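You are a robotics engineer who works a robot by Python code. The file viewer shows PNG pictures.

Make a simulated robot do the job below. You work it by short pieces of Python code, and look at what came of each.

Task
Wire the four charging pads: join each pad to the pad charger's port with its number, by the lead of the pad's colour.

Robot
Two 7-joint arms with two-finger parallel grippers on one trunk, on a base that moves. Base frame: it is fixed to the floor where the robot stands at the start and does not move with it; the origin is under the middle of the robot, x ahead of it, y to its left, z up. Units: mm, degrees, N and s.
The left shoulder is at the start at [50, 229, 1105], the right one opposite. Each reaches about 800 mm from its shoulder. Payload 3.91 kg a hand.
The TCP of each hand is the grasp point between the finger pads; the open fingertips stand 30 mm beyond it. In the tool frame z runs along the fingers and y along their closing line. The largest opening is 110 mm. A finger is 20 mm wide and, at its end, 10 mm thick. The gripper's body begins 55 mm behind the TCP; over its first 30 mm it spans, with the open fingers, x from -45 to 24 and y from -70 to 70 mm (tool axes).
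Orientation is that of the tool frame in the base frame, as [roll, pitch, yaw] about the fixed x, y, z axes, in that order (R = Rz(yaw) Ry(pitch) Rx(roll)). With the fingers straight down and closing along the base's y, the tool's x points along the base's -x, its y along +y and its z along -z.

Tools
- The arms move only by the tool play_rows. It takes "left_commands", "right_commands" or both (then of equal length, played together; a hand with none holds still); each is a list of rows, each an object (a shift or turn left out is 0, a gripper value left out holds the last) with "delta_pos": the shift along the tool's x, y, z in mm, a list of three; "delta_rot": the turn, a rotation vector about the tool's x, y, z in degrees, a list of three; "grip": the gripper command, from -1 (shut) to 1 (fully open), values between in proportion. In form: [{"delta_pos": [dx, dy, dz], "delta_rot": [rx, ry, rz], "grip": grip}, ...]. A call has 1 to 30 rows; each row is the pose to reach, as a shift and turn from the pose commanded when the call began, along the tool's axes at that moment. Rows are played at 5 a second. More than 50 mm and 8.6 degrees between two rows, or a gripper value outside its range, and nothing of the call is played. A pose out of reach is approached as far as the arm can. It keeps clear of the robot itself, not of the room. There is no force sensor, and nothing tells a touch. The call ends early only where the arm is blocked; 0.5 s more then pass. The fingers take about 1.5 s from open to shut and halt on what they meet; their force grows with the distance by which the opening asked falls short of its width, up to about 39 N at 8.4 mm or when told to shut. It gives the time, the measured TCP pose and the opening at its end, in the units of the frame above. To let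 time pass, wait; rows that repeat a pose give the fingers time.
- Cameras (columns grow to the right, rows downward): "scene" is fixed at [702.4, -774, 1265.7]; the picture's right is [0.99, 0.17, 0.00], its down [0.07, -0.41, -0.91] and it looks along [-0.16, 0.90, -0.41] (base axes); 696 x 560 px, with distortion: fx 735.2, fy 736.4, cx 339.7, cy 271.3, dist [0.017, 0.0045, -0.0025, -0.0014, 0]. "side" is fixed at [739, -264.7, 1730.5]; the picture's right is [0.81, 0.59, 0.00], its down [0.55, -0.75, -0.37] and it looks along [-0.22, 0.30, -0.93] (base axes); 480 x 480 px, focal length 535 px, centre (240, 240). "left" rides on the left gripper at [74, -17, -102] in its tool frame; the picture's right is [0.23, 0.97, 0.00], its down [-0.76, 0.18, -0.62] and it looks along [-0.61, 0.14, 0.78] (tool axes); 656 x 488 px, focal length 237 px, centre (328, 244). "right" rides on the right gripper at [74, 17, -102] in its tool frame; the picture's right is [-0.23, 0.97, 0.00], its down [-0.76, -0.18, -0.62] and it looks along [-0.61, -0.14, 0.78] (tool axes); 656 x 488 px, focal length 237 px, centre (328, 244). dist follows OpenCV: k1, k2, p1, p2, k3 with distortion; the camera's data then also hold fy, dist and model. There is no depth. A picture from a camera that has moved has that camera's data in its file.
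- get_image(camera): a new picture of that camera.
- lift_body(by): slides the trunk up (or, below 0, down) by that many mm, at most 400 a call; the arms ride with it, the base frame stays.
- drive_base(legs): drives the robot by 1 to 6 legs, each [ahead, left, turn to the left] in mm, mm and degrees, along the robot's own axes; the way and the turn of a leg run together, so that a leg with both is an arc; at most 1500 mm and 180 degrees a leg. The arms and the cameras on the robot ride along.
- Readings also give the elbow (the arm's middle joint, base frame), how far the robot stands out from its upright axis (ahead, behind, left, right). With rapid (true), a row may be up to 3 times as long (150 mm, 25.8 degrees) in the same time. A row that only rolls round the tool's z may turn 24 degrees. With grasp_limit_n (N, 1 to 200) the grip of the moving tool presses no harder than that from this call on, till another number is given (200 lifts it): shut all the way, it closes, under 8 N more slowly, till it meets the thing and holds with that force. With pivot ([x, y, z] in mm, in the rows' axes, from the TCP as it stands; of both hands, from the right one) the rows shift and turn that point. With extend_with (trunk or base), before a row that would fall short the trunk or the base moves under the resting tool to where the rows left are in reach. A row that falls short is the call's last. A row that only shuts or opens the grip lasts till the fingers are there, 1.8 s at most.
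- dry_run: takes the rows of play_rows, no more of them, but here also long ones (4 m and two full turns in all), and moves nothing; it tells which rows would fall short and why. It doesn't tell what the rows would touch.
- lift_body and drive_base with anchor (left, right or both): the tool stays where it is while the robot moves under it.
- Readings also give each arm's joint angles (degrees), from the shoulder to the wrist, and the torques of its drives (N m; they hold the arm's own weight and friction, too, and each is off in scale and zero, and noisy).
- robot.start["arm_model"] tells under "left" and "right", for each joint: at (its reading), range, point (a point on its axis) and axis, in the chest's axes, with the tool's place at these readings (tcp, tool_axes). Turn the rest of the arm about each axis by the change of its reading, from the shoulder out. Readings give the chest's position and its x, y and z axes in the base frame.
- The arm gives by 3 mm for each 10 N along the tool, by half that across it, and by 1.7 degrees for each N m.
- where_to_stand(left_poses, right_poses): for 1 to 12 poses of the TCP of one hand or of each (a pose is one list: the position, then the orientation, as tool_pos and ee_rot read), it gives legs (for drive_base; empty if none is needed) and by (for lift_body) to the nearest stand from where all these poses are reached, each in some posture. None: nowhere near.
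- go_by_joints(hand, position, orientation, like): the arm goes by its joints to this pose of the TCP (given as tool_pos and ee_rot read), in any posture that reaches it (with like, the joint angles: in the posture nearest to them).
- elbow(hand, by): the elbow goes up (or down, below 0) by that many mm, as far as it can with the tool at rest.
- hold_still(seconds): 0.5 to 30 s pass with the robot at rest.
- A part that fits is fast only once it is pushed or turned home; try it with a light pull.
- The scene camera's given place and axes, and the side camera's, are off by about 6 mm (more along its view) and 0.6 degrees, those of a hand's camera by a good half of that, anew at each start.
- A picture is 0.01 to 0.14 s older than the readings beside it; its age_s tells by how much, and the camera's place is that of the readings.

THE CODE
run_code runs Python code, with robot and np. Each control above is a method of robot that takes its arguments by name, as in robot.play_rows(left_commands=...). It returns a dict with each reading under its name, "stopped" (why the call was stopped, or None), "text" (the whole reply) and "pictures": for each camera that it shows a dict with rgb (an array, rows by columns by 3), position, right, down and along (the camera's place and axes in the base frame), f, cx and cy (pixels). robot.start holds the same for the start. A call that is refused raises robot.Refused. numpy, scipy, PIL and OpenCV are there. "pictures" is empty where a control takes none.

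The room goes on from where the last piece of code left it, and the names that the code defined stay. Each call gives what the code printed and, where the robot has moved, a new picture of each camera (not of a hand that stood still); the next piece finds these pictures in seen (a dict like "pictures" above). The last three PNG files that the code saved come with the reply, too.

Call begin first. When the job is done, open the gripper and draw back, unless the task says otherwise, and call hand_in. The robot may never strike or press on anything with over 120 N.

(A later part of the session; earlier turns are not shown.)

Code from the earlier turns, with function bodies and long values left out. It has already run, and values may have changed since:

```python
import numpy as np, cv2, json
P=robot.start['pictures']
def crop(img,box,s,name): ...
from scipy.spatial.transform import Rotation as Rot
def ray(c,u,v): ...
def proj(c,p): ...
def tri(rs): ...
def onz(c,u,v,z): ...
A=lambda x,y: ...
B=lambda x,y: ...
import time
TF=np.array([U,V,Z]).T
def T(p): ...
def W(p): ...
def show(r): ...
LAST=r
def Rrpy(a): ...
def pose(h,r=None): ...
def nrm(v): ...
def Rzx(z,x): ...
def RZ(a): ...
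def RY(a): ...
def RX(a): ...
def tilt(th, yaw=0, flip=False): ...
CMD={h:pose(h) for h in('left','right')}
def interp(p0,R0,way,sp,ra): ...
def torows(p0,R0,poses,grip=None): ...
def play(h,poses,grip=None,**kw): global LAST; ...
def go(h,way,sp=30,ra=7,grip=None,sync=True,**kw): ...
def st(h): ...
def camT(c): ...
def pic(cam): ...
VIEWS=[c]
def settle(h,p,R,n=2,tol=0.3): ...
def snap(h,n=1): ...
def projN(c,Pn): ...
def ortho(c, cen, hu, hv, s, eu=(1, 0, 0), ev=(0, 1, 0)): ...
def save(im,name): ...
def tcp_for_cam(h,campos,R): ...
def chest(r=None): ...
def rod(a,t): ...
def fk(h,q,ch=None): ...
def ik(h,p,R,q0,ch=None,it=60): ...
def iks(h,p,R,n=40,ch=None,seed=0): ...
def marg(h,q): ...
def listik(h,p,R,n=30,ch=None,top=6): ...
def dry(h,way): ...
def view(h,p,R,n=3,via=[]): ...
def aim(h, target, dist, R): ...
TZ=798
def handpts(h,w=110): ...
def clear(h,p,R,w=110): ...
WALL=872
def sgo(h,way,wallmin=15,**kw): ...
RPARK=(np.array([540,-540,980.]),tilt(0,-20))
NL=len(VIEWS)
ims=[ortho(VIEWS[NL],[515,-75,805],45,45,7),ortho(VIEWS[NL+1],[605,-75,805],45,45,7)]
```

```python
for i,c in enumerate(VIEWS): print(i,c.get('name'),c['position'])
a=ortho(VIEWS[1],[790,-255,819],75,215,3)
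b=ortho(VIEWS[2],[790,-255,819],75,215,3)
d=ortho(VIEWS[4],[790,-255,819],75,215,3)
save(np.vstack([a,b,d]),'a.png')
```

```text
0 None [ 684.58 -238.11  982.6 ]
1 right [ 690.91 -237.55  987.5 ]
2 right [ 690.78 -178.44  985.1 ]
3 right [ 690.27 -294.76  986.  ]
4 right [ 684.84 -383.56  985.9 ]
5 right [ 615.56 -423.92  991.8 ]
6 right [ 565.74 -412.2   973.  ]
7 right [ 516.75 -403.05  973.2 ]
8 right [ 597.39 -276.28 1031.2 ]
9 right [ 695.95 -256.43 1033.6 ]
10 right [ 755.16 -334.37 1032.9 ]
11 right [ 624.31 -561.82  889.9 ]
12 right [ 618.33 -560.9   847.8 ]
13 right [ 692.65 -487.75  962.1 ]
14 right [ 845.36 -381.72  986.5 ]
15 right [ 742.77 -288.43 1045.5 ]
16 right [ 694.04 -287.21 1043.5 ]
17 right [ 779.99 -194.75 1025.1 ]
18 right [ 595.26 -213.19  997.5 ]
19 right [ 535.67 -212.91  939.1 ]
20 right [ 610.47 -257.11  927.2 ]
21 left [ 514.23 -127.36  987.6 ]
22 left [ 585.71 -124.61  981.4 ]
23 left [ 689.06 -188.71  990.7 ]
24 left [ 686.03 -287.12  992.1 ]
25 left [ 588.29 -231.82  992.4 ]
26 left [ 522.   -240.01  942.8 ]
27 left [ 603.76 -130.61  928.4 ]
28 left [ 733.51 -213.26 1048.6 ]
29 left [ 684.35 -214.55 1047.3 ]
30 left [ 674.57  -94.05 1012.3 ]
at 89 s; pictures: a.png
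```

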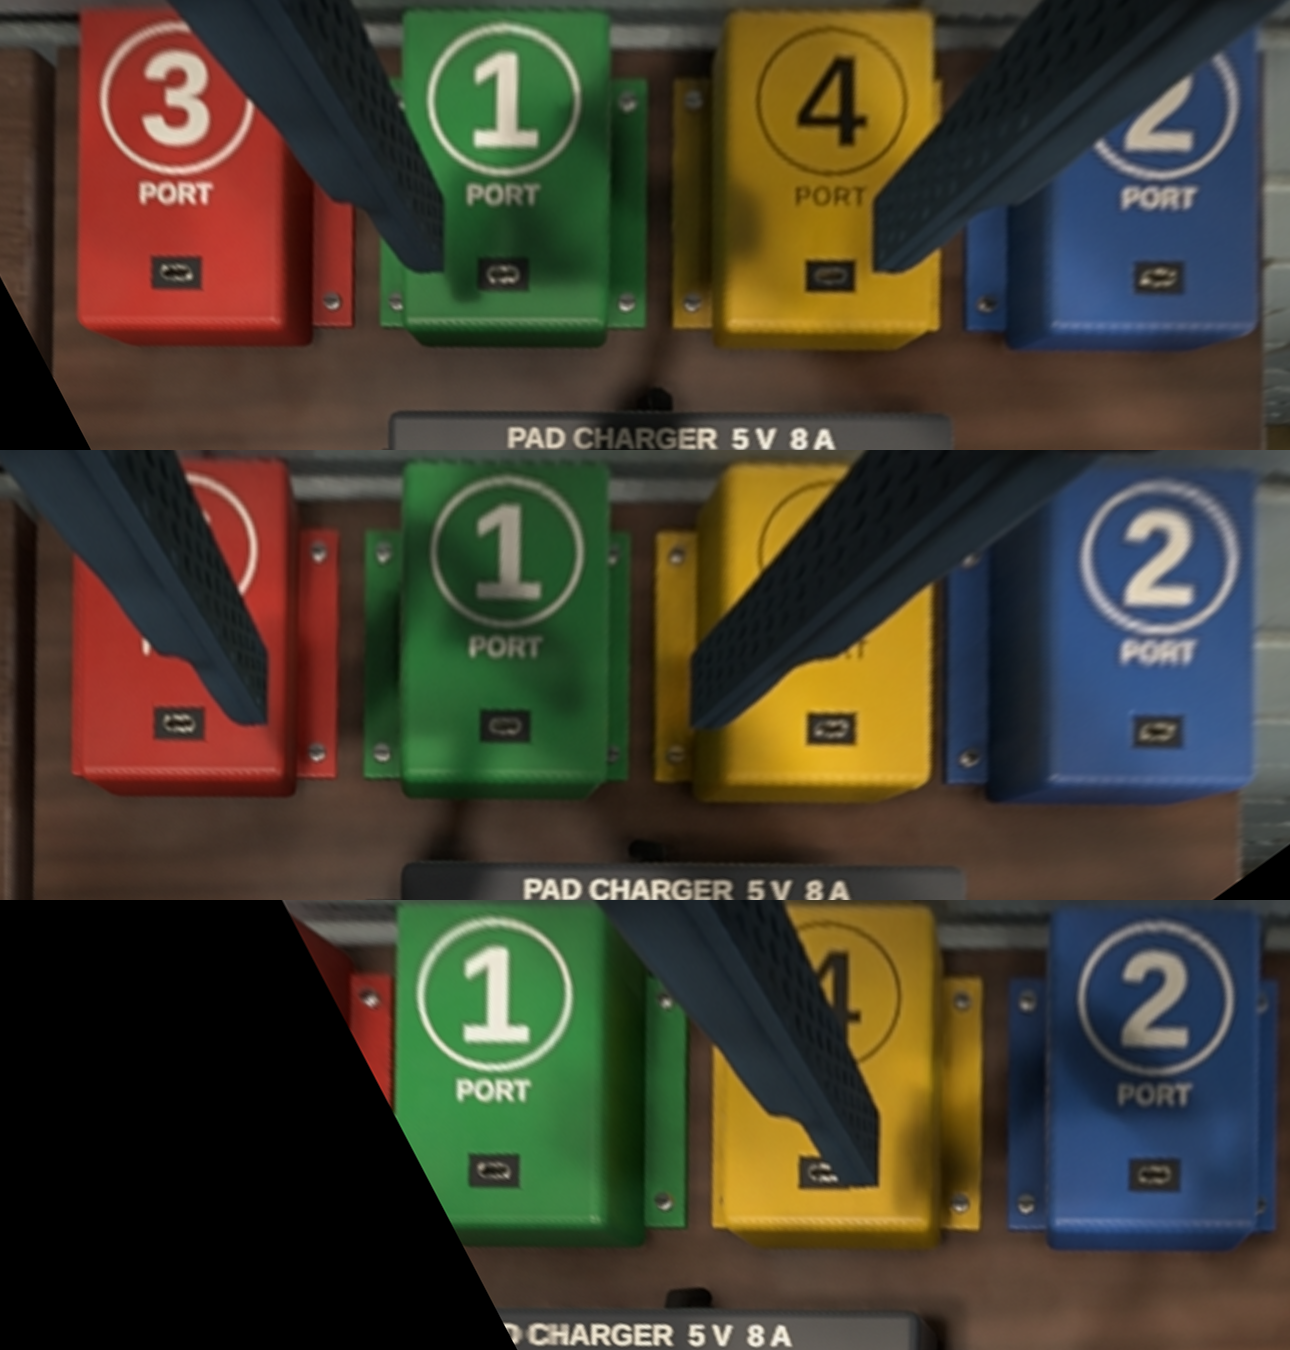

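```python
from scipy.optimize import least_squares
VIEWS=VIEWS[1:]
def rv(v): return Rot.from_rotvec(np.radians(v)).as_matrix()
CAL={k:np.zeros(7) for k in('left','right','scene','side')}
def cal(c,x=None,e=None):
    # apply mount correction x (camera axes: shift mm, turn deg, focal %) and per-view correction e
    x=CAL[c['name']] if x is None else x
    M=np.array([c['right'],c['down'],c['along']]).T
    u_,s_,v_=np.linalg.svd(M);M=u_@v_
    pos=c['position']+M@x[:3];M=M@rv(x[3:6])
    if e is not None:
        o=c['tool'][0] if 'tool' in c else c['position']
        Re=rv(e[3:]);pos=o+Re@(pos-o)+e[:3];M=Re@M
    d=dict(c);d['position']=pos;d['right'],d['down'],d['along']=M.T
    d['f']=c['f']*(1+x[6]/100)
    if 'fy' in c:d['fy']=c['fy']*(1+x[6]/100)
    return d
def toz(c,p,z):
    o=c['position'];d=np.array(p,float)-o;return o+d*(z-o[2])/d[2]
LM={}
def addlm(nm,vi,p,hu,hv,z=None):
    c=VIEWS[vi];p=np.array(p,float) if z is None else toz(c,p,z)
    LM[nm]=dict(ref=vi,px=projN(c,p),p=p,hu=hu,hv=hv)
for nm,vi,x,ys in[('R',0,176,(273,193,99)),('G',0,503,(274,194,100)),('Y',0,830,(276,196,101)),('B',3,1154,(274,195,98))]:
    for t,y,hu,hv in zip(('port','txt','dig'),ys,(8,6,17),(11,14,14)):
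        addlm(t+nm,vi,[865-y/3,-40-x/3,819],hu,hv)
for nm,x,y,hu,hv in[('port1',299,643,9,13),('port2',595,647,9,13),('port3',889,649,9,13),('port4',1186,652,9,13),('d1',295,780,9,8),('d2',590,782,9,8),('d3',884,785,9,8),('d4',1184,786,9,8),('PAD',440,522,5,11),('CHAR',610,523,5,12),('GER',780,524,5,11),('5V',930,526,5,9),('8A',1062,528,5,9)]:
    addlm(nm,1,[732-(y-420)/7,-160-x/7,824],hu,hv,832)
for k in('scene','side'):
    c=camT(P[k]);c['name']=k;VIEWS.append(c)
def gray(im): 
    g=im.astype(np.float32).mean(2);return np.log(g+25)
def bp(g,s): return cv2.GaussianBlur(g,(0,0),0.35*s)-cv2.GaussianBlur(g,(0,0),4*s)
def match(c,L,marg_=6,s=4):
    uv=projN(c,L['p'])
    H,Wd=c['rgb'].shape[:2]
    cs=projN(c,L['p']+np.array([[a*L['hu'],b*L['hv'],0] for a in(-1,1) for b in(-1,1)]))
    if (L['p']-c['position'])@c['along']<20 or cs.min()<1 or cs[:,0].max()>Wd-2 or cs[:,1].max()>H-2: return None
    d=nrm(c['position']-L['p'])
    if d[2]<0.25: return None
    im=bp(gray(ortho(c,L['p'],L['hu']+marg_,L['hv']+marg_,s)),s)
    r=cv2.matchTemplate(im,L['tpl'],cv2.TM_CCOEFF_NORMED)
    j,i=np.unravel_index(r.argmax(),r.shape)
    if not(0<j<r.shape[0]-1 and 0<i<r.shape[1]-1): return None
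    dj=(r[j-1,i]-r[j+1,i])/(2*(r[j-1,i]-2*r[j,i]+r[j+1,i]));di=(r[j,i-1]-r[j,i+1])/(2*(r[j,i-1]-2*r[j,i]+r[j,i+1]))
    off=np.array([marg_-(j+dj)/s,marg_-(i+di)/s,0])
    return projN(c,L['p']+off),r[j,i],off
E=np.zeros((len(VIEWS),6))
def mktpl(s=4):
    for nm,L in LM.items():
        c=cal(VIEWS[L['ref']],e=E[L['ref']]);p=onz(c,*L['px'],L['p'][2])
        L['tpl']=bp(gray(ortho(c,p,L['hu']+6,L['hv']+6,s)),s)[6*s:-6*s,6*s:-6*s].copy()
def observe(m,thr=0.78):
    obs=[]
    for vi,c0 in enumerate(VIEWS):
        c=cal(c0,e=E[vi])
        for nm,L in LM.items():
            o=match(c,L,m if c0['name'] in('left','right') else max(m,14) if not CAL[c0['name']].any() else m)
            if o and o[1]>thr: obs.append((vi,nm,o[0],o[1]))
    return obs
def BA(obs,sp=0.4,sr=0.12):
    global E
    names=list(LM);cams=list(CAL);nv=len(VIEWS)
    x0=np.r_[np.concatenate([CAL[k] for k in cams]),np.concatenate([LM[n]['p'] for n in names]),E.ravel()]
    byv={}
    for vi,nm,uv,sc in obs: byv.setdefault(vi,[]).append((names.index(nm),uv))
    byv={vi:(np.array([a for a,b in l]),np.array([b for a,b in l])) for vi,l in byv.items()}
    def un(x): return x[:28].reshape(4,7),x[28:28+3*len(names)].reshape(-1,3),x[28+3*len(names):].reshape(nv,6)
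    def res(x):
        C,Pp,Ee=un(x);out=[]
        for vi,(idx,uv) in byv.items():
            c=cal(VIEWS[vi],C[cams.index(VIEWS[vi]['name'])],Ee[vi]);out.append((projN(c,Pp[idx])-uv).ravel()/0.2)
        out.append((C/np.array([[4,4,4,.5,.5,.5,.3]]*2+[[8,8,8,.7,.7,.7,.3]]*2)).ravel())
        out.append((Ee/np.array([sp,sp,sp,sr,sr,sr])).ravel())
        return np.concatenate(out)
    s=least_squares(res,x0,loss='soft_l1',f_scale=2,max_nfev=15)
    C,Pp,E=un(s.x)
    for k,v in zip(cams,C):CAL[k]=v
    for n,v in zip(names,Pp):LM[n]['p']=v
    rr=res(s.x)[:2*len(obs)]*0.2
    print('obs',len(obs),'rms px',rr.std(),'median',np.median(abs(rr)))
t0=time.time()
mktpl();obs=observe(8);print(len(obs),np.bincount([o[0] for o in obs]));BA(obs);print(time.time()-t0)
print(CAL)
```

```text
383 [22 21 15  9 10  6  3 10 11 11  2  0 13 14 16 22 17 19 12 13  3  7 15 21 13  0  1 17 19  9 15 17]
obs 383 rms px 0.9725216532796229 median 0.2958307055533851
14.600220680236816
{'left': array([ 0.51, -0.12, -0.55,  0.51,  0.6 ,  0.22, -0.91]), 'right': array([ 0.01, -0.1 , -0.1 ,  0.19, -0.05, -0.05, -0.16]), 'scene': array([-0.01, -0.01, -0.  ,  0.13, -0.11,  0.01, -0.03]), 'side': array([ 0.  ,  0.01, -0.  , -0.18,  0.07,  0.16, -0.04])}
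at 89 s; pictures: none, as the robot has not moved
```

```python
def gn(res,x0,it=8,k=2.0,eps=1e-3):
    x=np.array(x0,float)
    for n in range(it):
        r=res(x);J=np.empty((len(r),len(x)))
        for i in range(len(x)):
            y=x.copy();y[i]+=eps;J[:,i]=(res(y)-r)/eps
        w=1/(1+(r/k)**2) if n>=1 else 1/np.sqrt(1+(r/k)**2)
        Hh=J.T@(J*w[:,None]);dx=-np.linalg.solve(Hh+1e-9*np.eye(len(x)),J.T@(w*r));x+=dx
        if abs(dx).max()<1e-3:break
    return x,np.sqrt(np.diag(np.linalg.inv(Hh+1e-9*np.eye(len(x)))))
def BA(obs,sp=0.4,sr=0.12,it=6):
    global E,SD
    names=list(LM);cams=list(CAL);nv=len(VIEWS)
    x0=np.r_[np.concatenate([CAL[k] for k in cams]),np.concatenate([LM[n]['p'] for n in names]),E.ravel()]
    byv={}
    for vi,nm,uv,sc in obs: byv.setdefault(vi,[]).append((names.index(nm),uv))
    byv={vi:(np.array([a for a,b in l]),np.array([b for a,b in l])) for vi,l in byv.items()}
    def un(x): return x[:28].reshape(4,7),x[28:28+3*len(names)].reshape(-1,3),x[28+3*len(names):].reshape(nv,6)
    def res(x):
        C,Pp,Ee=un(x);out=[]
        for vi,(idx,uv) in byv.items():
            c=cal(VIEWS[vi],C[cams.index(VIEWS[vi]['name'])],Ee[vi]);out.append((projN(c,Pp[idx])-uv).ravel()/0.15)
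        out.append((C/np.array([[4,4,4,.5,.5,.5,.3]]*2+[[8,8,8,.7,.7,.7,.3]]*2)).ravel())
        out.append((Ee/np.array([sp,sp,sp,sr,sr,sr])).ravel())
        return np.concatenate(out)
    x,sd=gn(res,x0,it,3.0);SD=un(sd)
    C,Pp,E=un(x)
    for k,v in zip(cams,C):CAL[k]=v
    for n,v in zip(names,Pp):LM[n]['p']=v
    rr=res(x)[:2*len(obs)]*0.15
    print('obs',len(obs),'rms px',rr.std(),'median',np.median(abs(rr)))
t0=time.time()
BA(obs);mktpl();obs=observe(4);BA(obs,it=4);print(time.time()-t0)
print(CAL);print(SD[0])
for n,L in LM.items():print(n,L['p'])
print(E)
```

```text
obs 383 rms px 0.060132643471925505 median 0.034831542982601604
obs 412 rms px 0.06531174979709711 median 0.036036254569225434
14.157761573791504
{'left': array([ 4.56, -0.51, -6.4 ,  0.06, -0.12, -0.04,  0.14]), 'right': array([-1.38,  0.16, -2.12, -0.17,  0.3 , -0.16,  0.23]), 'scene': array([-4.24, -2.42,  0.55,  0.19, -0.02, -0.17, -0.03]), 'side': array([ 0.14,  5.11,  1.76, -0.02,  0.12,  0.34,  0.03])}
[[0.22 0.26 0.37 0.05 0.05 0.06 0.09]
 [0.16 0.24 0.3  0.04 0.04 0.05 0.07]
 [1.21 0.97 2.15 0.13 0.14 0.13 0.27]
 [2.9  2.36 2.67 0.18 0.21 0.14 0.28]]
portR [ 771.67 -100.32  822.44]
txtR [ 798.09 -100.29  822.6 ]
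digR [ 829.21 -100.11  822.7 ]
portG [ 771.71 -208.69  822.36]
txtG [ 798.07 -208.5   822.63]
digG [ 829.15 -208.4   822.78]
portY [ 771.47 -316.61  822.4 ]
txtY [ 797.67 -316.37  822.72]
digY [ 829.18 -316.28  822.7 ]
portB [ 771.55 -424.76  822.39]
txtB [ 797.3  -424.59  822.52]
digB [ 829.15 -424.35  822.59]
port1 [ 698.61 -202.5   834.06]
port2 [ 698.33 -242.75  834.11]
port3 [ 698.31 -282.8   834.08]
port4 [ 698.19 -322.97  834.34]
d1 [ 679.93 -201.97  834.8 ]
d2 [ 680.02 -241.93  834.77]
d3 [ 679.92 -281.75  834.78]
d4 [ 680.04 -322.26  834.8 ]
PAD [ 715.11 -221.37  834.73]
CHAR [ 715.12 -244.42  834.73]
GER [ 715.18 -267.45  834.73]
5V [ 715.03 -287.79  834.72]
8A [ 714.9  -305.65  834.77]
[[-0.58 -0.36  0.22  0.03 -0.05 -0.05]
 [-0.44  0.04  0.92 -0.06  0.04  0.09]
 [ 0.2  -0.03  0.02 -0.02 -0.04 -0.01]
 [-0.06 -0.39 -1.44 -0.05 -0.04 -0.03]
 [-0.19 -0.15 -0.19  0.03 -0.01 -0.01]
 [ 0.46 -0.13 -0.47 -0.14  0.01 -0.01]
 [ 0.12 -0.35 -0.28 -0.07  0.04 -0.05]
 [ 0.33  0.07 -0.04 -0.01  0.01  0.01]
 [ 0.58  0.7   0.04  0.08 -0.07 -0.12]
 [ 0.45  0.37 -0.75 -0.06 -0.02  0.1 ]
 [-0.31  0.48  0.48  0.05 -0.08  0.08]
 [ 0.    0.   -0.   -0.    0.    0.  ]
 [ 0.38 -0.86  0.02 -0.03 -0.01  0.01]
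 [-0.35 -1.18  0.53  0.05  0.09 -0.02]
 [ 0.18  0.08 -0.15  0.05 -0.04 -0.05]
 [ 0.42  0.04 -0.46 -0.16  0.03 -0.02]
 [-0.12 -0.33  0.84 -0.1   0.08 -0.03]
 [-0.1   0.14  0.03  0.04  0.09 -0.04]
 [-0.01 -0.    0.83 -0.04  0.01  0.02]
 [ 0.4   0.01  0.69  0.06  0.04  0.07]
 [-0.27 -0.26  0.27 -0.06  0.09 -0.06]
 [ 0.63 -0.08  0.89 -0.17 -0.06 -0.01]
 [ 0.75  0.31  0.36  0.02  0.04  0.05]
 [-0.94 -0.09 -0.12  0.01  0.01  0.02]
 [-0.63 -0.29 -0.11  0.01  0.03  0.  ]
 [ 0.03  0.83 -0.53  0.   -0.05  0.04]
 [-0.39  0.33 -0.01  0.05  0.04  0.02]
 [-0.78  0.19 -0.6   0.04  0.05 -0.04]
 [-0.11  0.9  -0.31  0.07 -0.02 -0.07]
 [ 0.09 -0.07 -0.73 -0.06 -0.08  0.1 ]
 [-0.01  0.01  0.    0.   -0.01  0.  ]
 [ 0.   -0.01 -0.01 -0.    0.   -0.01]]
at 89 s; pictures: none, as the robot has not moved
```

```python
CV=[cal(c,e=E[i]) for i,c in enumerate(VIEWS)]
def avg_ortho(nm,cen,hu,hv,s,minz=0.7):
    ims=[]
    for vi,n,uv,sc in obs:
        if n==nm and VIEWS[vi]['name']=='right' and nrm(CV[vi]['position']-cen)[2]>minz and sc>0.85:
            im=ortho(CV[vi],cen,hu,hv,s).astype(float);ims.append(im/im.mean())
    im=np.mean(ims,0);return np.clip(im/np.percentile(im,99.5)*255,0,255).astype(np.uint8),len(ims)
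def cross(im,col=(255,0,255)):
    im=im.copy();h,w=im.shape[:2];im[h//2,::4]=col;im[::4,w//2]=col;return im
rows=[]
PORT={}
for grp in(['port1','port2','port3','port4'],['portG','portB','portR','portY']):
    row=[]
    for nm in grp:
        cen=LM[nm]['p'].copy()
        im,n=avg_ortho(nm,cen,11,14,12)
        # symmetric centre of the frame (outside the slot)
        g=cv2.GaussianBlur(im.astype(np.float32).mean(2),(0,0),2);g=np.hypot(cv2.Sobel(g,-1,1,0),cv2.Sobel(g,-1,0,1))
        if nm[-1].isdigit(): g[132-30:132+30,168-70:168+70]=0
        fl=g[::-1,::-1][24:-24,24:-24].copy();r=cv2.matchTemplate(g,fl,cv2.TM_CCORR_NORMED);j,i=np.unravel_index(r.argmax(),r.shape)
        cen=cen+[-(j-24)/24,-(i-24)/24,0];PORT[nm[4:]]=cen
        print(nm,n,cen)
        row.append(cross(avg_ortho(nm,cen,11,14,12)[0]))
    rows.append(np.hstack(row))
save(np.vstack(rows),'a.png')
# table height by plane sweep on the plug shells / wood
for a,b,cen,hu,hv in[(4,5,[645,-400],12,30),(5,6,[560,-400],12,30),(20,21,[560,-110],10,20),(1,3,[655,-290],10,40),(4,5,[632,-447],10,20),(5,6,[589,-447],8,15),(5,6,[632,-447],10,20),(20,21,[578,-75],10,20)]:
    sc=[]
    zs=np.arange(792,816,.25)
    for z in zs:
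        A_=bp(gray(ortho(CV[a],cen+[z],hu,hv,3)),3);B_=bp(gray(ortho(CV[b],cen+[z],hu,hv,3)),3)
        sc.append(np.corrcoef(A_.ravel(),B_.ravel())[0,1])
    print(cen,zs[np.nanargmax(sc)],np.nanmax(sc))
```

```text
port1 4 [ 698.57 -202.5   834.06]
port2 2 [ 698.46 -242.55  834.11]
port3 3 [ 698.39 -282.8   834.08]
port4 4 [ 698.23 -322.97  834.34]
portG 3 [ 771.63 -208.69  822.36]
portB 5 [ 771.22 -424.97  822.39]
portR 3 [ 771.75 -100.49  822.44]
portY 7 [ 771.38 -316.78  822.4 ]
[645, -400] 799.5 0.520231109001504
[560, -400] 792.0 -0.06607137375897049
[560, -110] 792.0 -0.04063346360216034
numpy/lib/_function_base_impl.py:3065: RuntimeWarning: invalid value encountered in divide
  c /= stddev[:, None]
numpy/lib/_function_base_impl.py:3066: RuntimeWarning: invalid value encountered in divide
  c /= stddev[None, :]
Traceback (most recent call last):
  File "code22", line 34, in <module>
    print(cen,zs[np.nanargmax(sc)],np.nanmax(sc))
                 ~~~~~~~~~~~~^^^^
ValueError: All-NaN slice encountered
at 89 s; pictures: a.png
```

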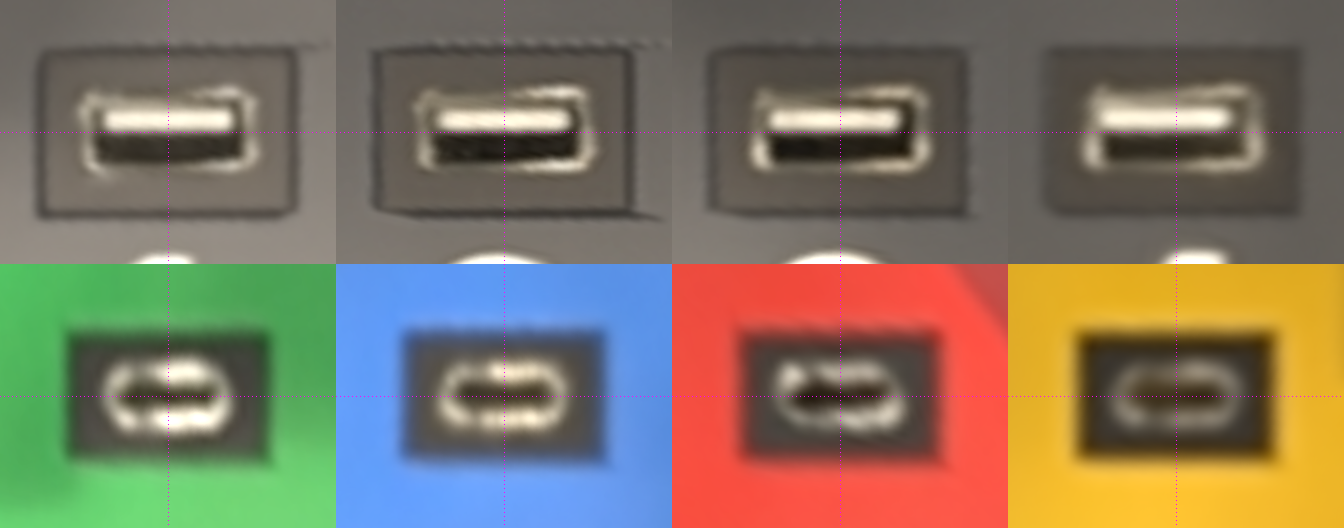

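```python
for k,v in zip('1234',(-202.5,-242.65,-282.8,-322.95)): PORT[k]=np.array([698.55-0.1*(int(k)-1),v,834.4])
# plug frame: origin at the body's shoulder centre, x toward the tip, z = top face
DIM={'A':dict(L=21.5,W=15.5,T=8.0,l=12.0,w=12.0,t=4.5),'C':dict(L=17.5,W=11.0,T=6.5,l=6.7,w=8.3,t=2.5)}
def boxedges(x0,x1,w,t):
    c=np.array([[x,y,z] for x in(x0,x1) for y in(-w/2,w/2) for z in(-t/2,t/2)])
    return [(c[i],c[j]) for i in range(8) for j in range(i) if (c[i]!=c[j]).sum()==1]
def zoomcam(c,cen,half,s,up=(0,0,1)):
    # virtual camera at the same place looking straight at cen; s px per mm at cen
    d=np.array(cen,float)-c['position'];dist=np.linalg.norm(d);al=d/dist
    up=np.array(up,float)
    if abs(up@al)>0.93: up=np.array([1.,0,0])
    dn=-nrm(up-al*(up@al));rt=np.cross(dn,al);n=int(2*half*s)
    z=dict(position=c['position'],right=rt,down=dn,along=al,f=dist*s,cx=n/2-.5,cy=n/2-.5)
    g=(np.arange(n)-z['cx'])/z['f']
    Pn=c['position']+100*(al+g[None,:,None]*rt+g[:,None,None]*dn)
    uv=projN(c,Pn).astype(np.float32);z['rgb']=cv2.remap(c['rgb'],uv[...,0],uv[...,1],cv2.INTER_CUBIC)
    return z
def bright(im,pc=99,g=0.8):
    m=max(np.percentile(im,pc),40);return (np.clip(im/m,0,1)**g*255).astype(np.uint8)
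def dots(im,c,a,b,col,step=5):
    ua,ub=projN(c,a),projN(c,b);n=max(2,int(np.linalg.norm(ua-ub)/step))
    for t in np.linspace(0,1,min(n,500)):
        x,y=np.round(ua+(ub-ua)*t).astype(int)
        if 0<=x<im.shape[1]-1 and 0<=y<im.shape[0]-1: im[y:y+2,x:x+2]=col
def drawplug(im,c,kind,p,R,col=(255,0,255)):
    D=DIM[kind]
    for a,b in boxedges(-D['L'],0,D['W'],D['T']): dots(im,c,p+R@a,p+R@b,col,7)
    for a,b in boxedges(0,D['l'],D['w'],D['t']): dots(im,c,p+R@a,p+R@b,(0,255,255),7)
def plugpic(c,kind,p,R,half=22,s=10,up=(0,0,1),draw=True):
    z=zoomcam(c,p+R@[-4,0,0],half,s,up);im=bright(z['rgb'])
    if draw: drawplug(im,z,kind,p,R)
    return im
def bodyfit(c,col,cen,z):
    im=ortho(c,[cen[0],cen[1],z],25,30,8).astype(float);return im
TZ=800.4
save(np.vstack([np.hstack([cross(ortho(CV[i],[630,-450,806],18,22,10)) for i in(4,5,6)]),
 np.hstack([cross(ortho(CV[i],[588,-455,805],18,22,10)) for i in(5,6,11)]),
 np.hstack([cross(ortho(CV[i],cen,18,22,10)) for i,cen in((20,[498,-75,806]),(20,[538,-85,806]),(21,[580,-80,806]))])]),'a.png')
```

```text
at 89 s; pictures: a.png
```

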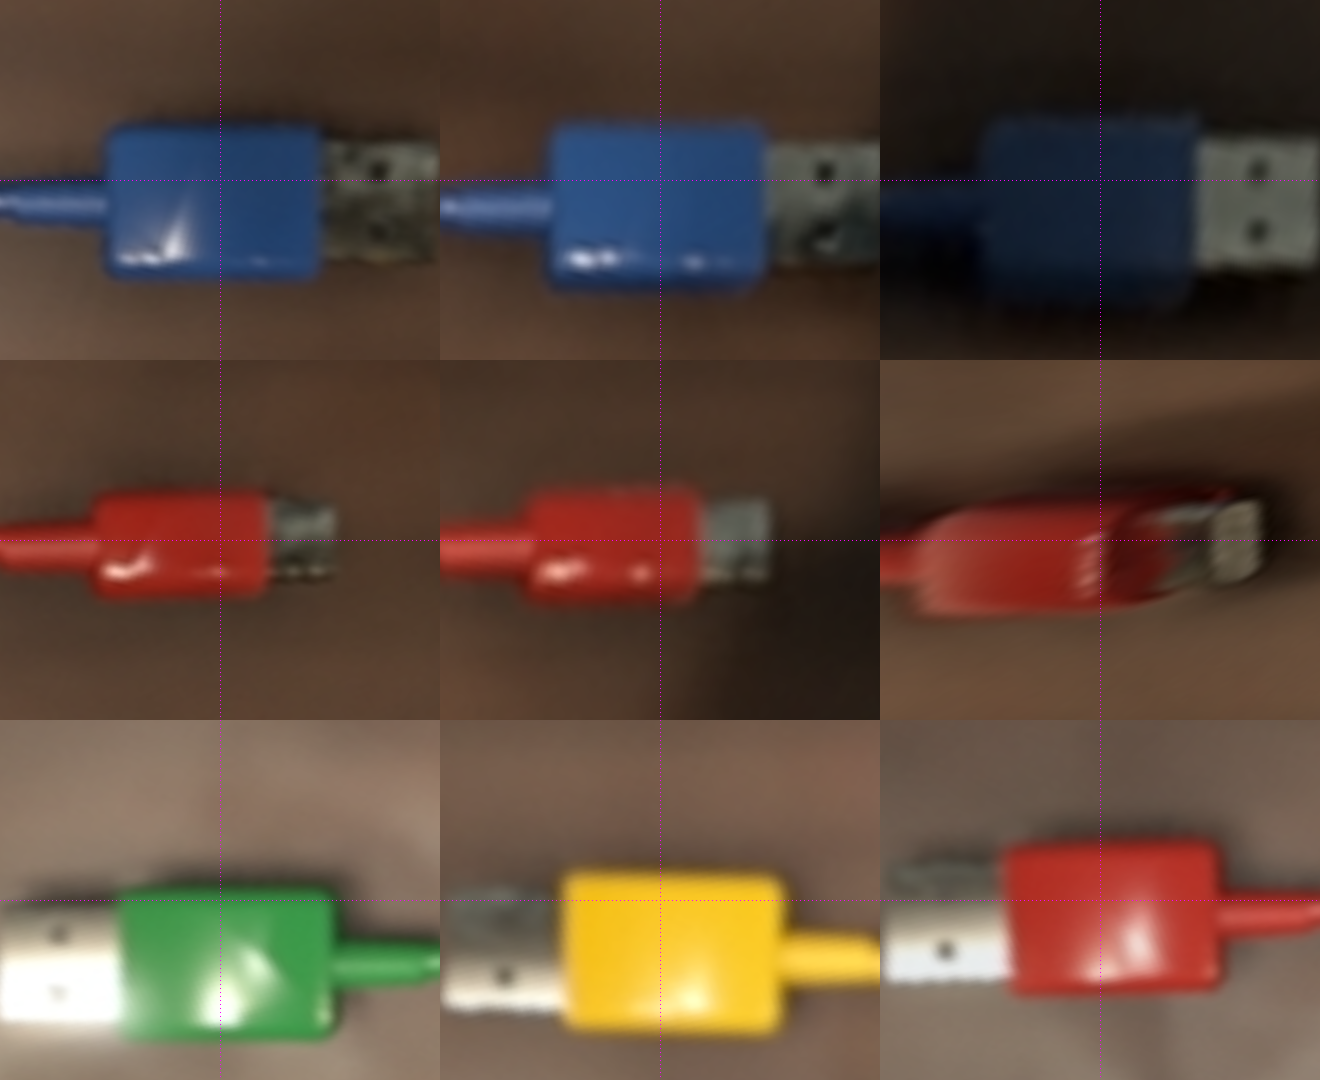

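```python
TZ=800.2
DIM={'A':dict(L=21.5,W=15.0,T=7.5,l=12.0,w=12.0,t=4.5),'C':dict(L=17.5,W=10.6,T=6.0,l=6.7,w=8.3,t=2.5)}
def drawfing(im,c,h,tool=None,w=None,col=(255,255,0)):
    p,R=tool or pose(h);w=LAST[h+'_width'] if w is None else w
    for s in(-1,1):
        y=s*w/2
        q=[[-10,y,0],[-10,y,30],[10,y,30],[10,y,0]]
        for a,b in zip(q[:-1],q[1:]): dots(im,c,p+R@a,p+R@b,col,9)
        y2=s*(w/2+10)
        for a,b in[([-10,y,30],[-10,y2,30]),([-10,y2,30],[10,y2,30]),([10,y2,30],[10,y,30])]: dots(im,c,p+R@a,p+R@b,col,9)
ims=[]
for cam,h,s in[('scene','right',-1),('right','right',1),('right','right',-1),('left','left',1),('left','left',-1),('side','left',-1)]:
    c=cal(snap(cam,4));p,R=pose(h)
    z=zoomcam(c,p+R@[0,s*58,20],24,9);im=bright(z['rgb'],99,0.6);drawfing(im,z,h);ims.append(im)
save(np.vstack([np.hstack(ims[:3]),np.hstack(ims[3:])]),'a.png')
```

```text
at 89 s; pictures: a.png
```

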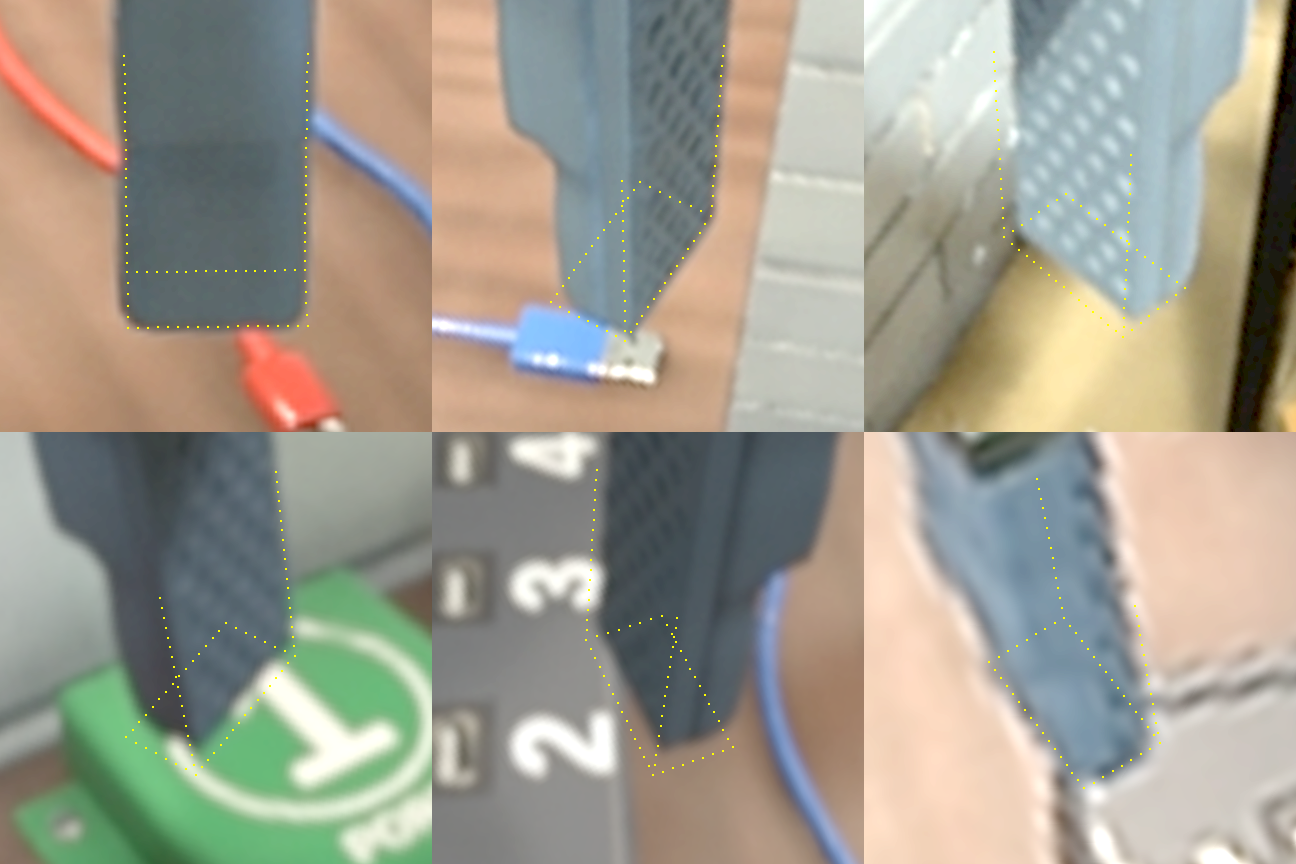

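```python
MOUNT={}
for h in('left','right'):
    ts=[];Rs=[]
    for c in VIEWS:
        if c['name']==h:
            p,R=c['tool'];ts.append(R.T@(c['position']-p));Rs.append(R.T@np.array([c['right'],c['down'],c['along']]).T)
    ts=np.array(ts);Rm=Rot.from_matrix(np.array(Rs)).mean()
    print(h,ts.mean(0),ts.std(0),(Rot.from_matrix(np.array(Rs))*Rm.inv()).as_rotvec(degrees=True).std(0));print(Rm.as_matrix().T.round(4).tolist())
    MOUNT[h]=(ts.mean(0),Rm.as_matrix())
for i in range(4):
    LAST=robot.hold_still(seconds=0.5)
    out=[]
    for h in('left','right'):
        c=pic(h);p,R=pose(h);out+=[p,R.T@(c['position']-p),fk(h,LAST[h+'_joint angles'])[0]-p]
    print(*out)
```

```text
left [  73.67  -17.51 -101.24] [1.17 1.26 0.76] [0.07 0.11 0.06]
[[0.2274, 0.9738, -0.0001], [-0.7618, 0.1778, -0.6229], [-0.6066, 0.1417, 0.7823]]
right [  73.9    17.36 -101.86] [0.74 0.92 0.79] [0.11 0.08 0.07]
[[-0.2274, 0.9738, -0.0001], [-0.7614, -0.1778, -0.6234], [-0.607, -0.1417, 0.7819]]
[ 721.41 -171.83  924.9 ] [  72.43  -17.27 -101.63] [ 0.   -1.12 -1.26] [ 539.87 -538.13  979.  ] [  73.55   15.61 -100.92] [ 0.15 -0.13 -1.51]
[ 721.45 -171.73  924.9 ] [  72.35  -17.33 -101.62] [-0.03 -1.21 -1.26] [ 539.87 -538.13  979.  ] [  73.55   15.61 -100.92] [ 0.15 -0.13 -1.51]
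[ 721.45 -171.73  924.9 ] [  72.35  -17.33 -101.62] [-0.03 -1.21 -1.26] [ 539.87 -538.13  979.  ] [  73.55   15.61 -100.92] [ 0.15 -0.13 -1.51]
[ 721.45 -171.73  924.9 ] [  72.35  -17.33 -101.62] [-0.03 -1.21 -1.26] [ 539.87 -538.13  979.  ] [  73.55   15.61 -100.92] [ 0.15 -0.13 -1.51]
at 91 s; pictures: scene, side
```

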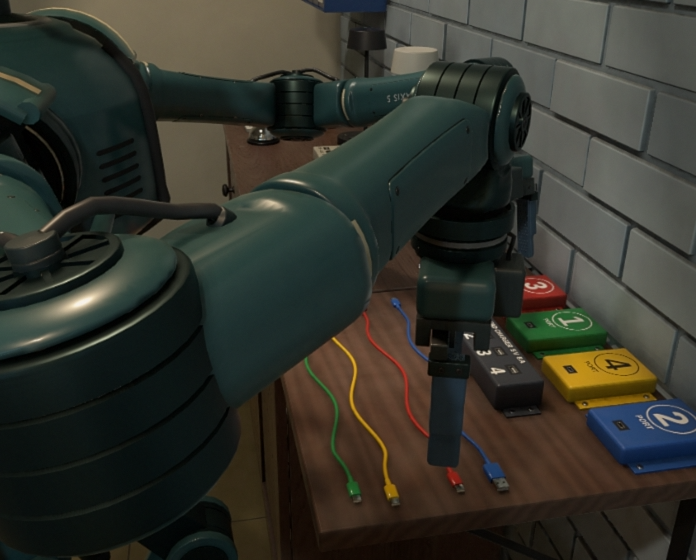

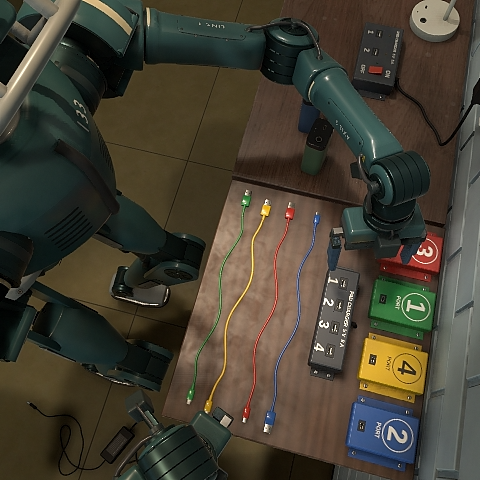

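```python
MT={}
def setmount():
    for h in('left','right'):
        M=MOUNT[h][1];x=CAL[h]
        MT[h]=(np.array([73.9,17.3 if h=='right' else -17.3,-101.7])+M@x[:3],M@rv(x[3:6]),236.8*(1+x[6]/100))
setmount();print(MT)
def toolcam(h,tool,rgb=None):
    p,R=tool;t,M,f=MT[h];A_=R@M
    return dict(position=p+R@t,right=A_[:,0],down=A_[:,1],along=A_[:,2],f=f,cx=328.,cy=244.,rgb=rgb,name=h,tool=(p,R))
def shot(h,n=3,pnp=True,verbose=True):
    c0=snap(h,n)
    if h in('scene','side'): return cal(c0)
    c=cal(c0);t,M,f=MT[h];Rc=np.array([c['right'],c['down'],c['along']]).T@M.T;pc=c['position']-Rc@t
    pr,Rr=pose(h);p0=0.55*pc+0.45*pr;R0=Rot.from_matrix([Rc,Rr]).mean([0.65,0.35]).as_matrix()
    c=toolcam(h,(p0,R0),c0['rgb']);c['nlm']=0;c['sd']=np.array([.45]*3+[.08]*3)
    if pnp:
        ob=[(L['p'],o[0]) for L in LM.values() for o in[match(c,L,4)] if o and o[1]>0.8]
        if len(ob)>=2:
            Pp=np.array([a for a,b in ob]);uv=np.array([b for a,b in ob])
            def res(x): return np.r_[(projN(toolcam(h,(p0+x[:3],rv(x[3:])@R0)),Pp)-uv).ravel()/0.08,x[:3]/0.5,x[3:]/0.08]
            x,sd=gn(res,np.zeros(6),8,2.5)
            c=toolcam(h,(p0+x[:3],rv(x[3:])@R0),c0['rgb']);c['nlm']=len(ob);c['sd']=sd
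            if verbose: print(h,'pnp n',len(ob),'med px %.2f'%(np.median(abs(res(x)[:-6]))*.08),'corr',x,'sd',sd[:3])
    if verbose: print(h,'tool',c['tool'][0],'vs cmd',c['tool'][0]-CMD[h][0],Rot.from_matrix(c['tool'][1]@CMD[h][1].T).as_rotvec(degrees=True))
    return c
ims=[]
for h in('right','left'):
    c=shot(h)
    for s in(1,-1):
        p,R=c['tool'];z=zoomcam(c,p+R@[0,s*58,22],18,14);im=bright(z['rgb'],99,0.6);drawfing(im,z,h,c['tool']);ims.append(im)
save(np.vstack([np.hstack(ims[:2]),np.hstack(ims[2:])]),'a.png')
```

```text
{'left': (array([  79.21,  -13.86, -106.39]), array([[ 0.23, -0.76, -0.61],
       [ 0.97,  0.18,  0.14],
       [ 0.  , -0.62,  0.78]]), np.float64(237.13164617147524)), 'right': (array([  75.38,   16.23, -103.46]), array([[-0.22, -0.76, -0.61],
       [ 0.98, -0.17, -0.14],
       [-0.  , -0.63,  0.78]]), np.float64(237.34386314902977))}
right pnp n 7 med px 0.03 corr [-0.36  0.36 -0.38 -0.02  0.04  0.05] sd [0.21 0.28 0.36]
right tool [ 539.24 -538.61  978.07] vs cmd [-0.76  1.39 -1.93] [ 0.31  0.03 -0.03]
left pnp n 10 med px 0.05 corr [ 0.22 -0.79 -0.66 -0.06 -0.03  0.03] sd [0.09 0.08 0.06]
left tool [ 721.8  -173.36  924.31] vs cmd [ 0.3  -1.09  0.32] [-0.24 -0.05  0.07]
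at 91 s; pictures: a.png
```

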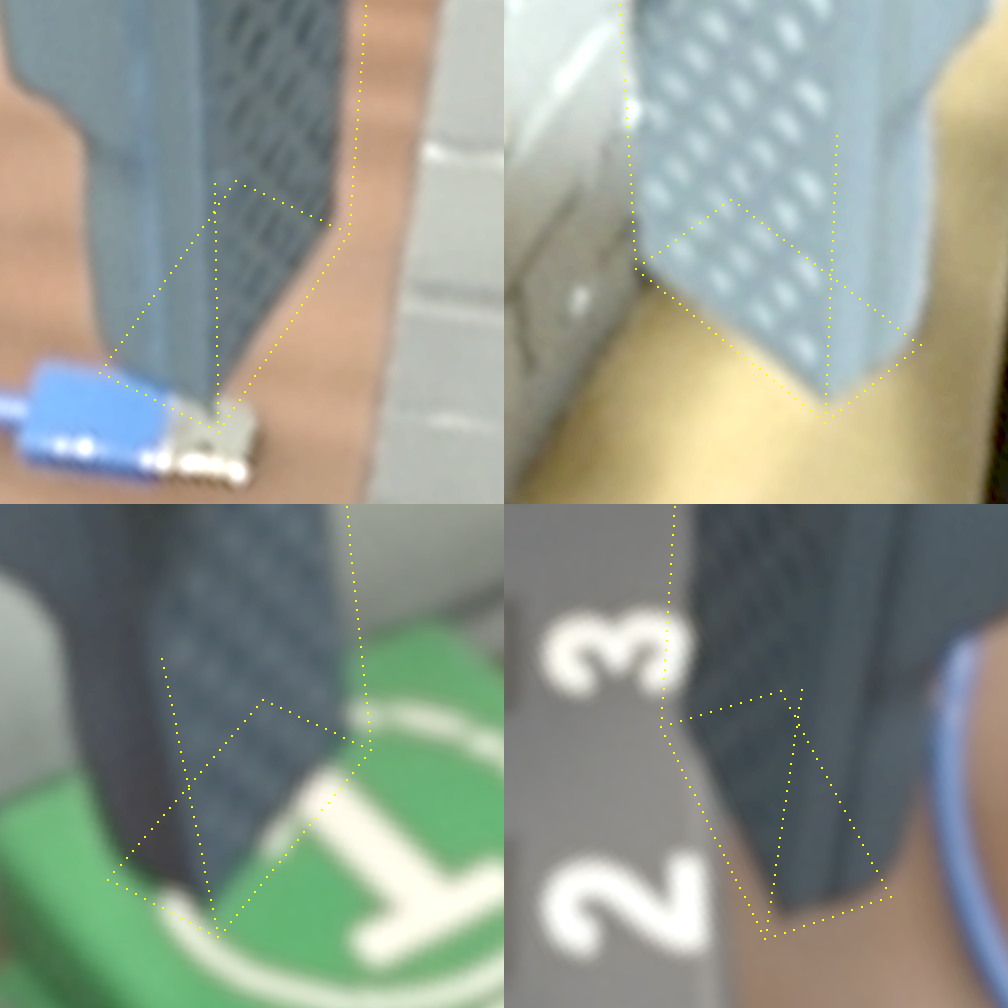

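```python
def flatR(head): return RZ(head)
def graspR(Rp,th,camside=1):
    # fingers th deg off the plug axis, hand on the plug's top side (th<0: under side); camera on the same side
    a,n=Rp[:,0],Rp[:,2]*np.sign(th);t=np.radians(abs(th))
    return Rzx(np.cos(t)*a-np.sin(t)*n,camside*(np.sin(t)*a+np.cos(t)*n))
def G(w): return w/55-1
def grip(h,w,n=1,**kw):
    return play(h,[CMD[h]]*n,G(w),**kw)
save(cross(ortho(CV[6],[490,-445,804],18,25,12)),'a.png')
Rp=flatR(-90);Rg=graspR(Rp,35)
def tcp_from_corner(corner,R,sx=-1): return np.array(corner,float)-R@[sx*10,0,30]
pg=tcp_from_corner([490,-435,TZ+40],Rg);print(pg,clear('left',pg,Rg,30))
way=[([660,-200,960],tilt(0,-140)),([600,-250,960],tilt(0,-230)),(pg+[30,30,70],graspR(Rp,55)),(pg,Rg)]
print(dry('left',way))
sgo('right',([560,-590,990],tilt(0,-20)))
sgo('left',way,grip=G(32));st('left')
cL=shot('left')
```

```text
[ 490.   -416.16  865.6 ] wall 312, low(body) z 860, low(tips) z 840
left hand would fall short: row 8, 9 (row 8: the arm would meet the robot's body; short by 30.0 mm and 130.0 degrees; another posture of the arm reaches the last pose; with extend_with the robot looks for a place from which the rows are in reach)
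NOT MOVED: left hand would fall short: row 8, 9 (row 8: the arm would meet the robot's body; short by 30.0 mm and 130.0 degrees; another posture of the arm reaches the last pose; with extend_with the robot looks for a place from which the rows are in reach)
left p [ 721.45 -171.73  924.9 ] err [-0.06  0.53  0.91] rot err [-0.19 -0.07  0.1 ] w 110.0 q [78.0, 20.6, -68.9, 76.9, -102.1, 93.7, 163.4] elb [ 517.26   81.34 1048.  ]
left pnp n 11 med px 0.05 corr [ 0.18 -0.82 -0.68 -0.06 -0.03  0.04] sd [0.09 0.08 0.06]
left tool [ 721.79 -173.35  924.29] vs cmd [ 0.28 -1.09  0.3 ] [-0.25 -0.06  0.07]
at 91 s; pictures: scene, right, side, a.png
```

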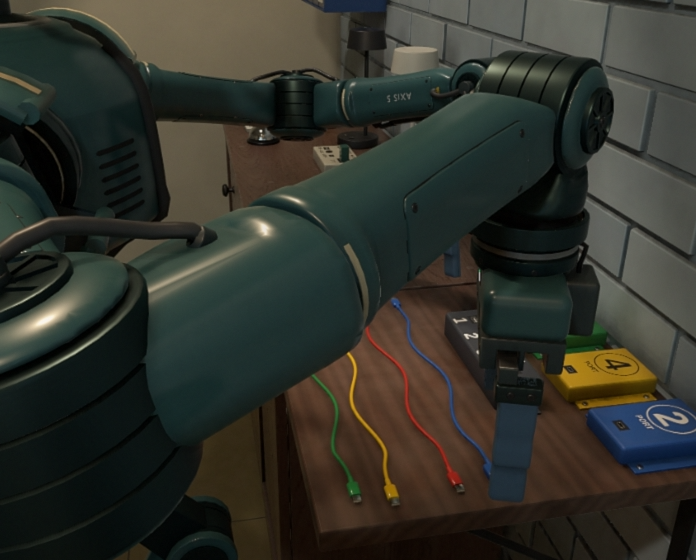

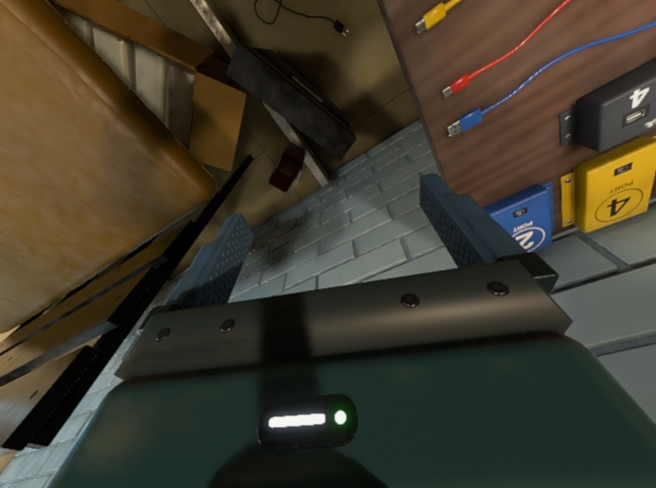

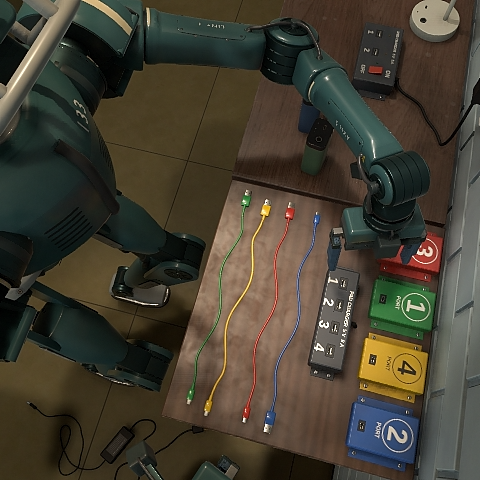

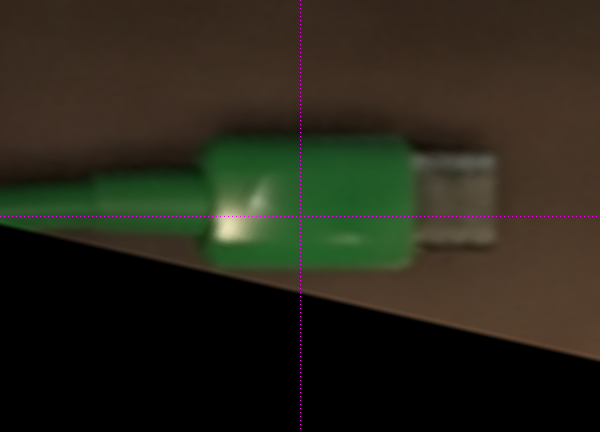

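```python
def track(h,way,q=None,ch=None,start=None,verbose=True):
    q=np.array(LAST[h+'_joint angles'] if q is None else q,float);p0,R0=start or pose(h);worst=(999,None)
    for w in way:
        for p,R in interp(p0,R0,[w],30,8):
            q,e=ik(h,p,R,q,ch);m=marg(h,q) if e<1 else -e
            if m<worst[0]:worst=(m,q.round(0))
        p0,R0=np.array(w[0],float),w[1]
        if verbose:print('  ',q.round(0),'e %.1f'%e,'elbow',fk(h,q,ch)[2][3].round(0))
    if verbose:print('  worst',worst)
    return q,worst[0]
track('left',way)
for k in(2,3): print(dry('left',way[:k]))
listik('left',pg,Rg)
print(robot.where_to_stand(left_poses=[[*W(pg-[0,0,40]),*Rot.from_matrix(TF@Rg).as_euler('xyz',degrees=True)]])['text'])
```

```text
[ 85.  17. -74.  85. -97. 104. 107.] e 0.0 elbow [ 528.   60. 1079.]
   [ 86.  12. -76.  93. -94. 103.  31.] e 0.0 elbow [ 532.   35. 1083.]
   [  72.    8.  -75.  106. -107.   72.    4.] e 0.0 elbow [ 522.   12. 1010.]
   [  54.   12.  -80.  109. -124.   47.    1.] e 0.0 elbow [476.  35. 923.]
  worst (10.824249491502172, array([ 85.,  17., -74.,  85., -97., 104., 107.]))
every row is in reach
left hand would fall short: row 8 (row 8: the arm would meet the robot's body; short by 30.0 mm and 130.0 degrees; another posture of the arm reaches the last pose; with extend_with the robot looks for a place from which the rows are in reach)
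   [  60.   13.  -85.  109. -123.   42.    5.] margin 35 elbow [491.  39. 947.]
   [  49.   11.  -75.  109. -125.   51.   -3.] margin 34 elbow [463.  31. 904.]
   [  43.    9.  -69.  109. -127.   57.   -8.] margin 32 elbow [441.  20. 879.]
   [  88.    8. -112.  109. -136.   18.   43.] margin 28 elbow [ 535.   16. 1084.]
   [  97.    4. -121.  109.   18.  -13. -103.] margin 26 elbow [ 535.   -7. 1131.]
   [  98.    3. -122.  109.   16.  -12. -100.] margin 25 elbow [ 534.   -9. 1134.]
legs: []
by: 0.0
at 91 s; pictures: scene, side
```

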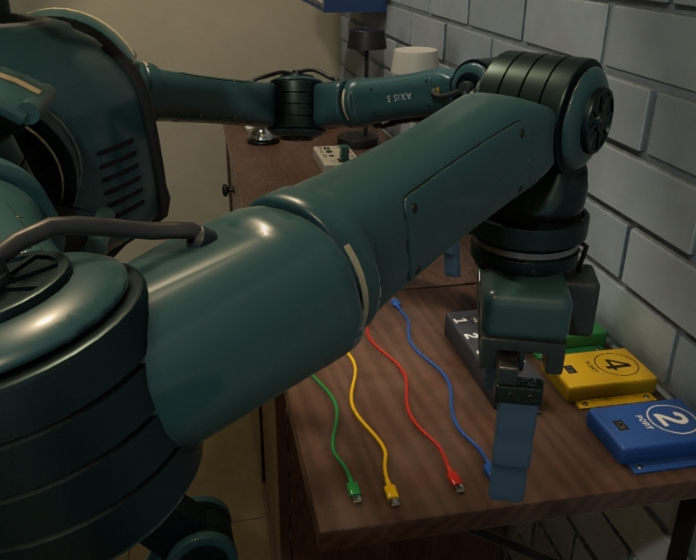

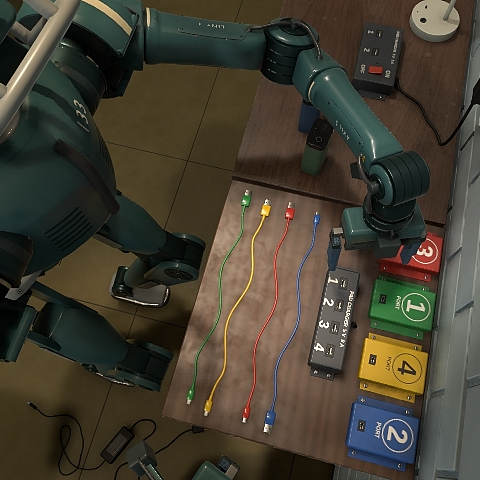

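```python
def torows(p0,R0,poses,grip=None):
    rows=[];prev=np.zeros(3)
    for p,R in poses:
        v=Rot.from_matrix(R0.T@R).as_rotvec(degrees=True);n=np.linalg.norm(v)
        if n>1e-6:
            v2=v*(n-360)/n
            if np.linalg.norm(v2-prev)<np.linalg.norm(v-prev):v=v2
        prev=v
        d={'delta_pos':[float(x) for x in R0.T@(p-p0)],'delta_rot':[float(x) for x in v]}
        if grip is not None:d['grip']=float(grip)
        rows.append(d)
    return rows
def play(h,poses,grip=None,**kw):
    global LAST
    i=0
    while i<len(poses):
        ch=[]
        for ps in poses[i:i+30]:
            if ch and Rot.from_matrix(CMD[h][1].T@ps[1]).magnitude()>np.radians(150):break
            ch.append(ps)
        i+=len(ch)
        r=robot.play_rows(**{h+'_commands':torows(*CMD[h],ch,grip)},**kw);LAST=r
        if r['stopped']:
            print('STOPPED',r['stopped']);CMD[h]=pose(h);return r
        CMD[h]=(np.array(ch[-1][0],float),ch[-1][1])
    return r
print(dry('left',way))
sgo('left',way[:2],grip=G(32));st('left')
sgo('left',way[2]);st('left')
```

```text
every row is in reach
left p [ 600.62 -249.02  960.1 ] err [0.62 0.98 0.1 ] rot err [ 0.03  0.28 -0.2 ] w 31.8 q [87.0, 12.6, -78.6, 93.1, -92.2, 100.9, 30.3] elb [ 532.93   37.78 1095.4 ]
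left p [ 523.25 -389.27  935.4 ] err [ 3.25 -3.11 -0.2 ] rot err [-0.2  -0.16  0.02] w 31.8 q [73.5, 8.1, -77.2, 105.2, -106.1, 68.9, 4.3] elb [ 523.71   11.11 1020.7 ]
at 99 s; pictures: scene, left, side
```

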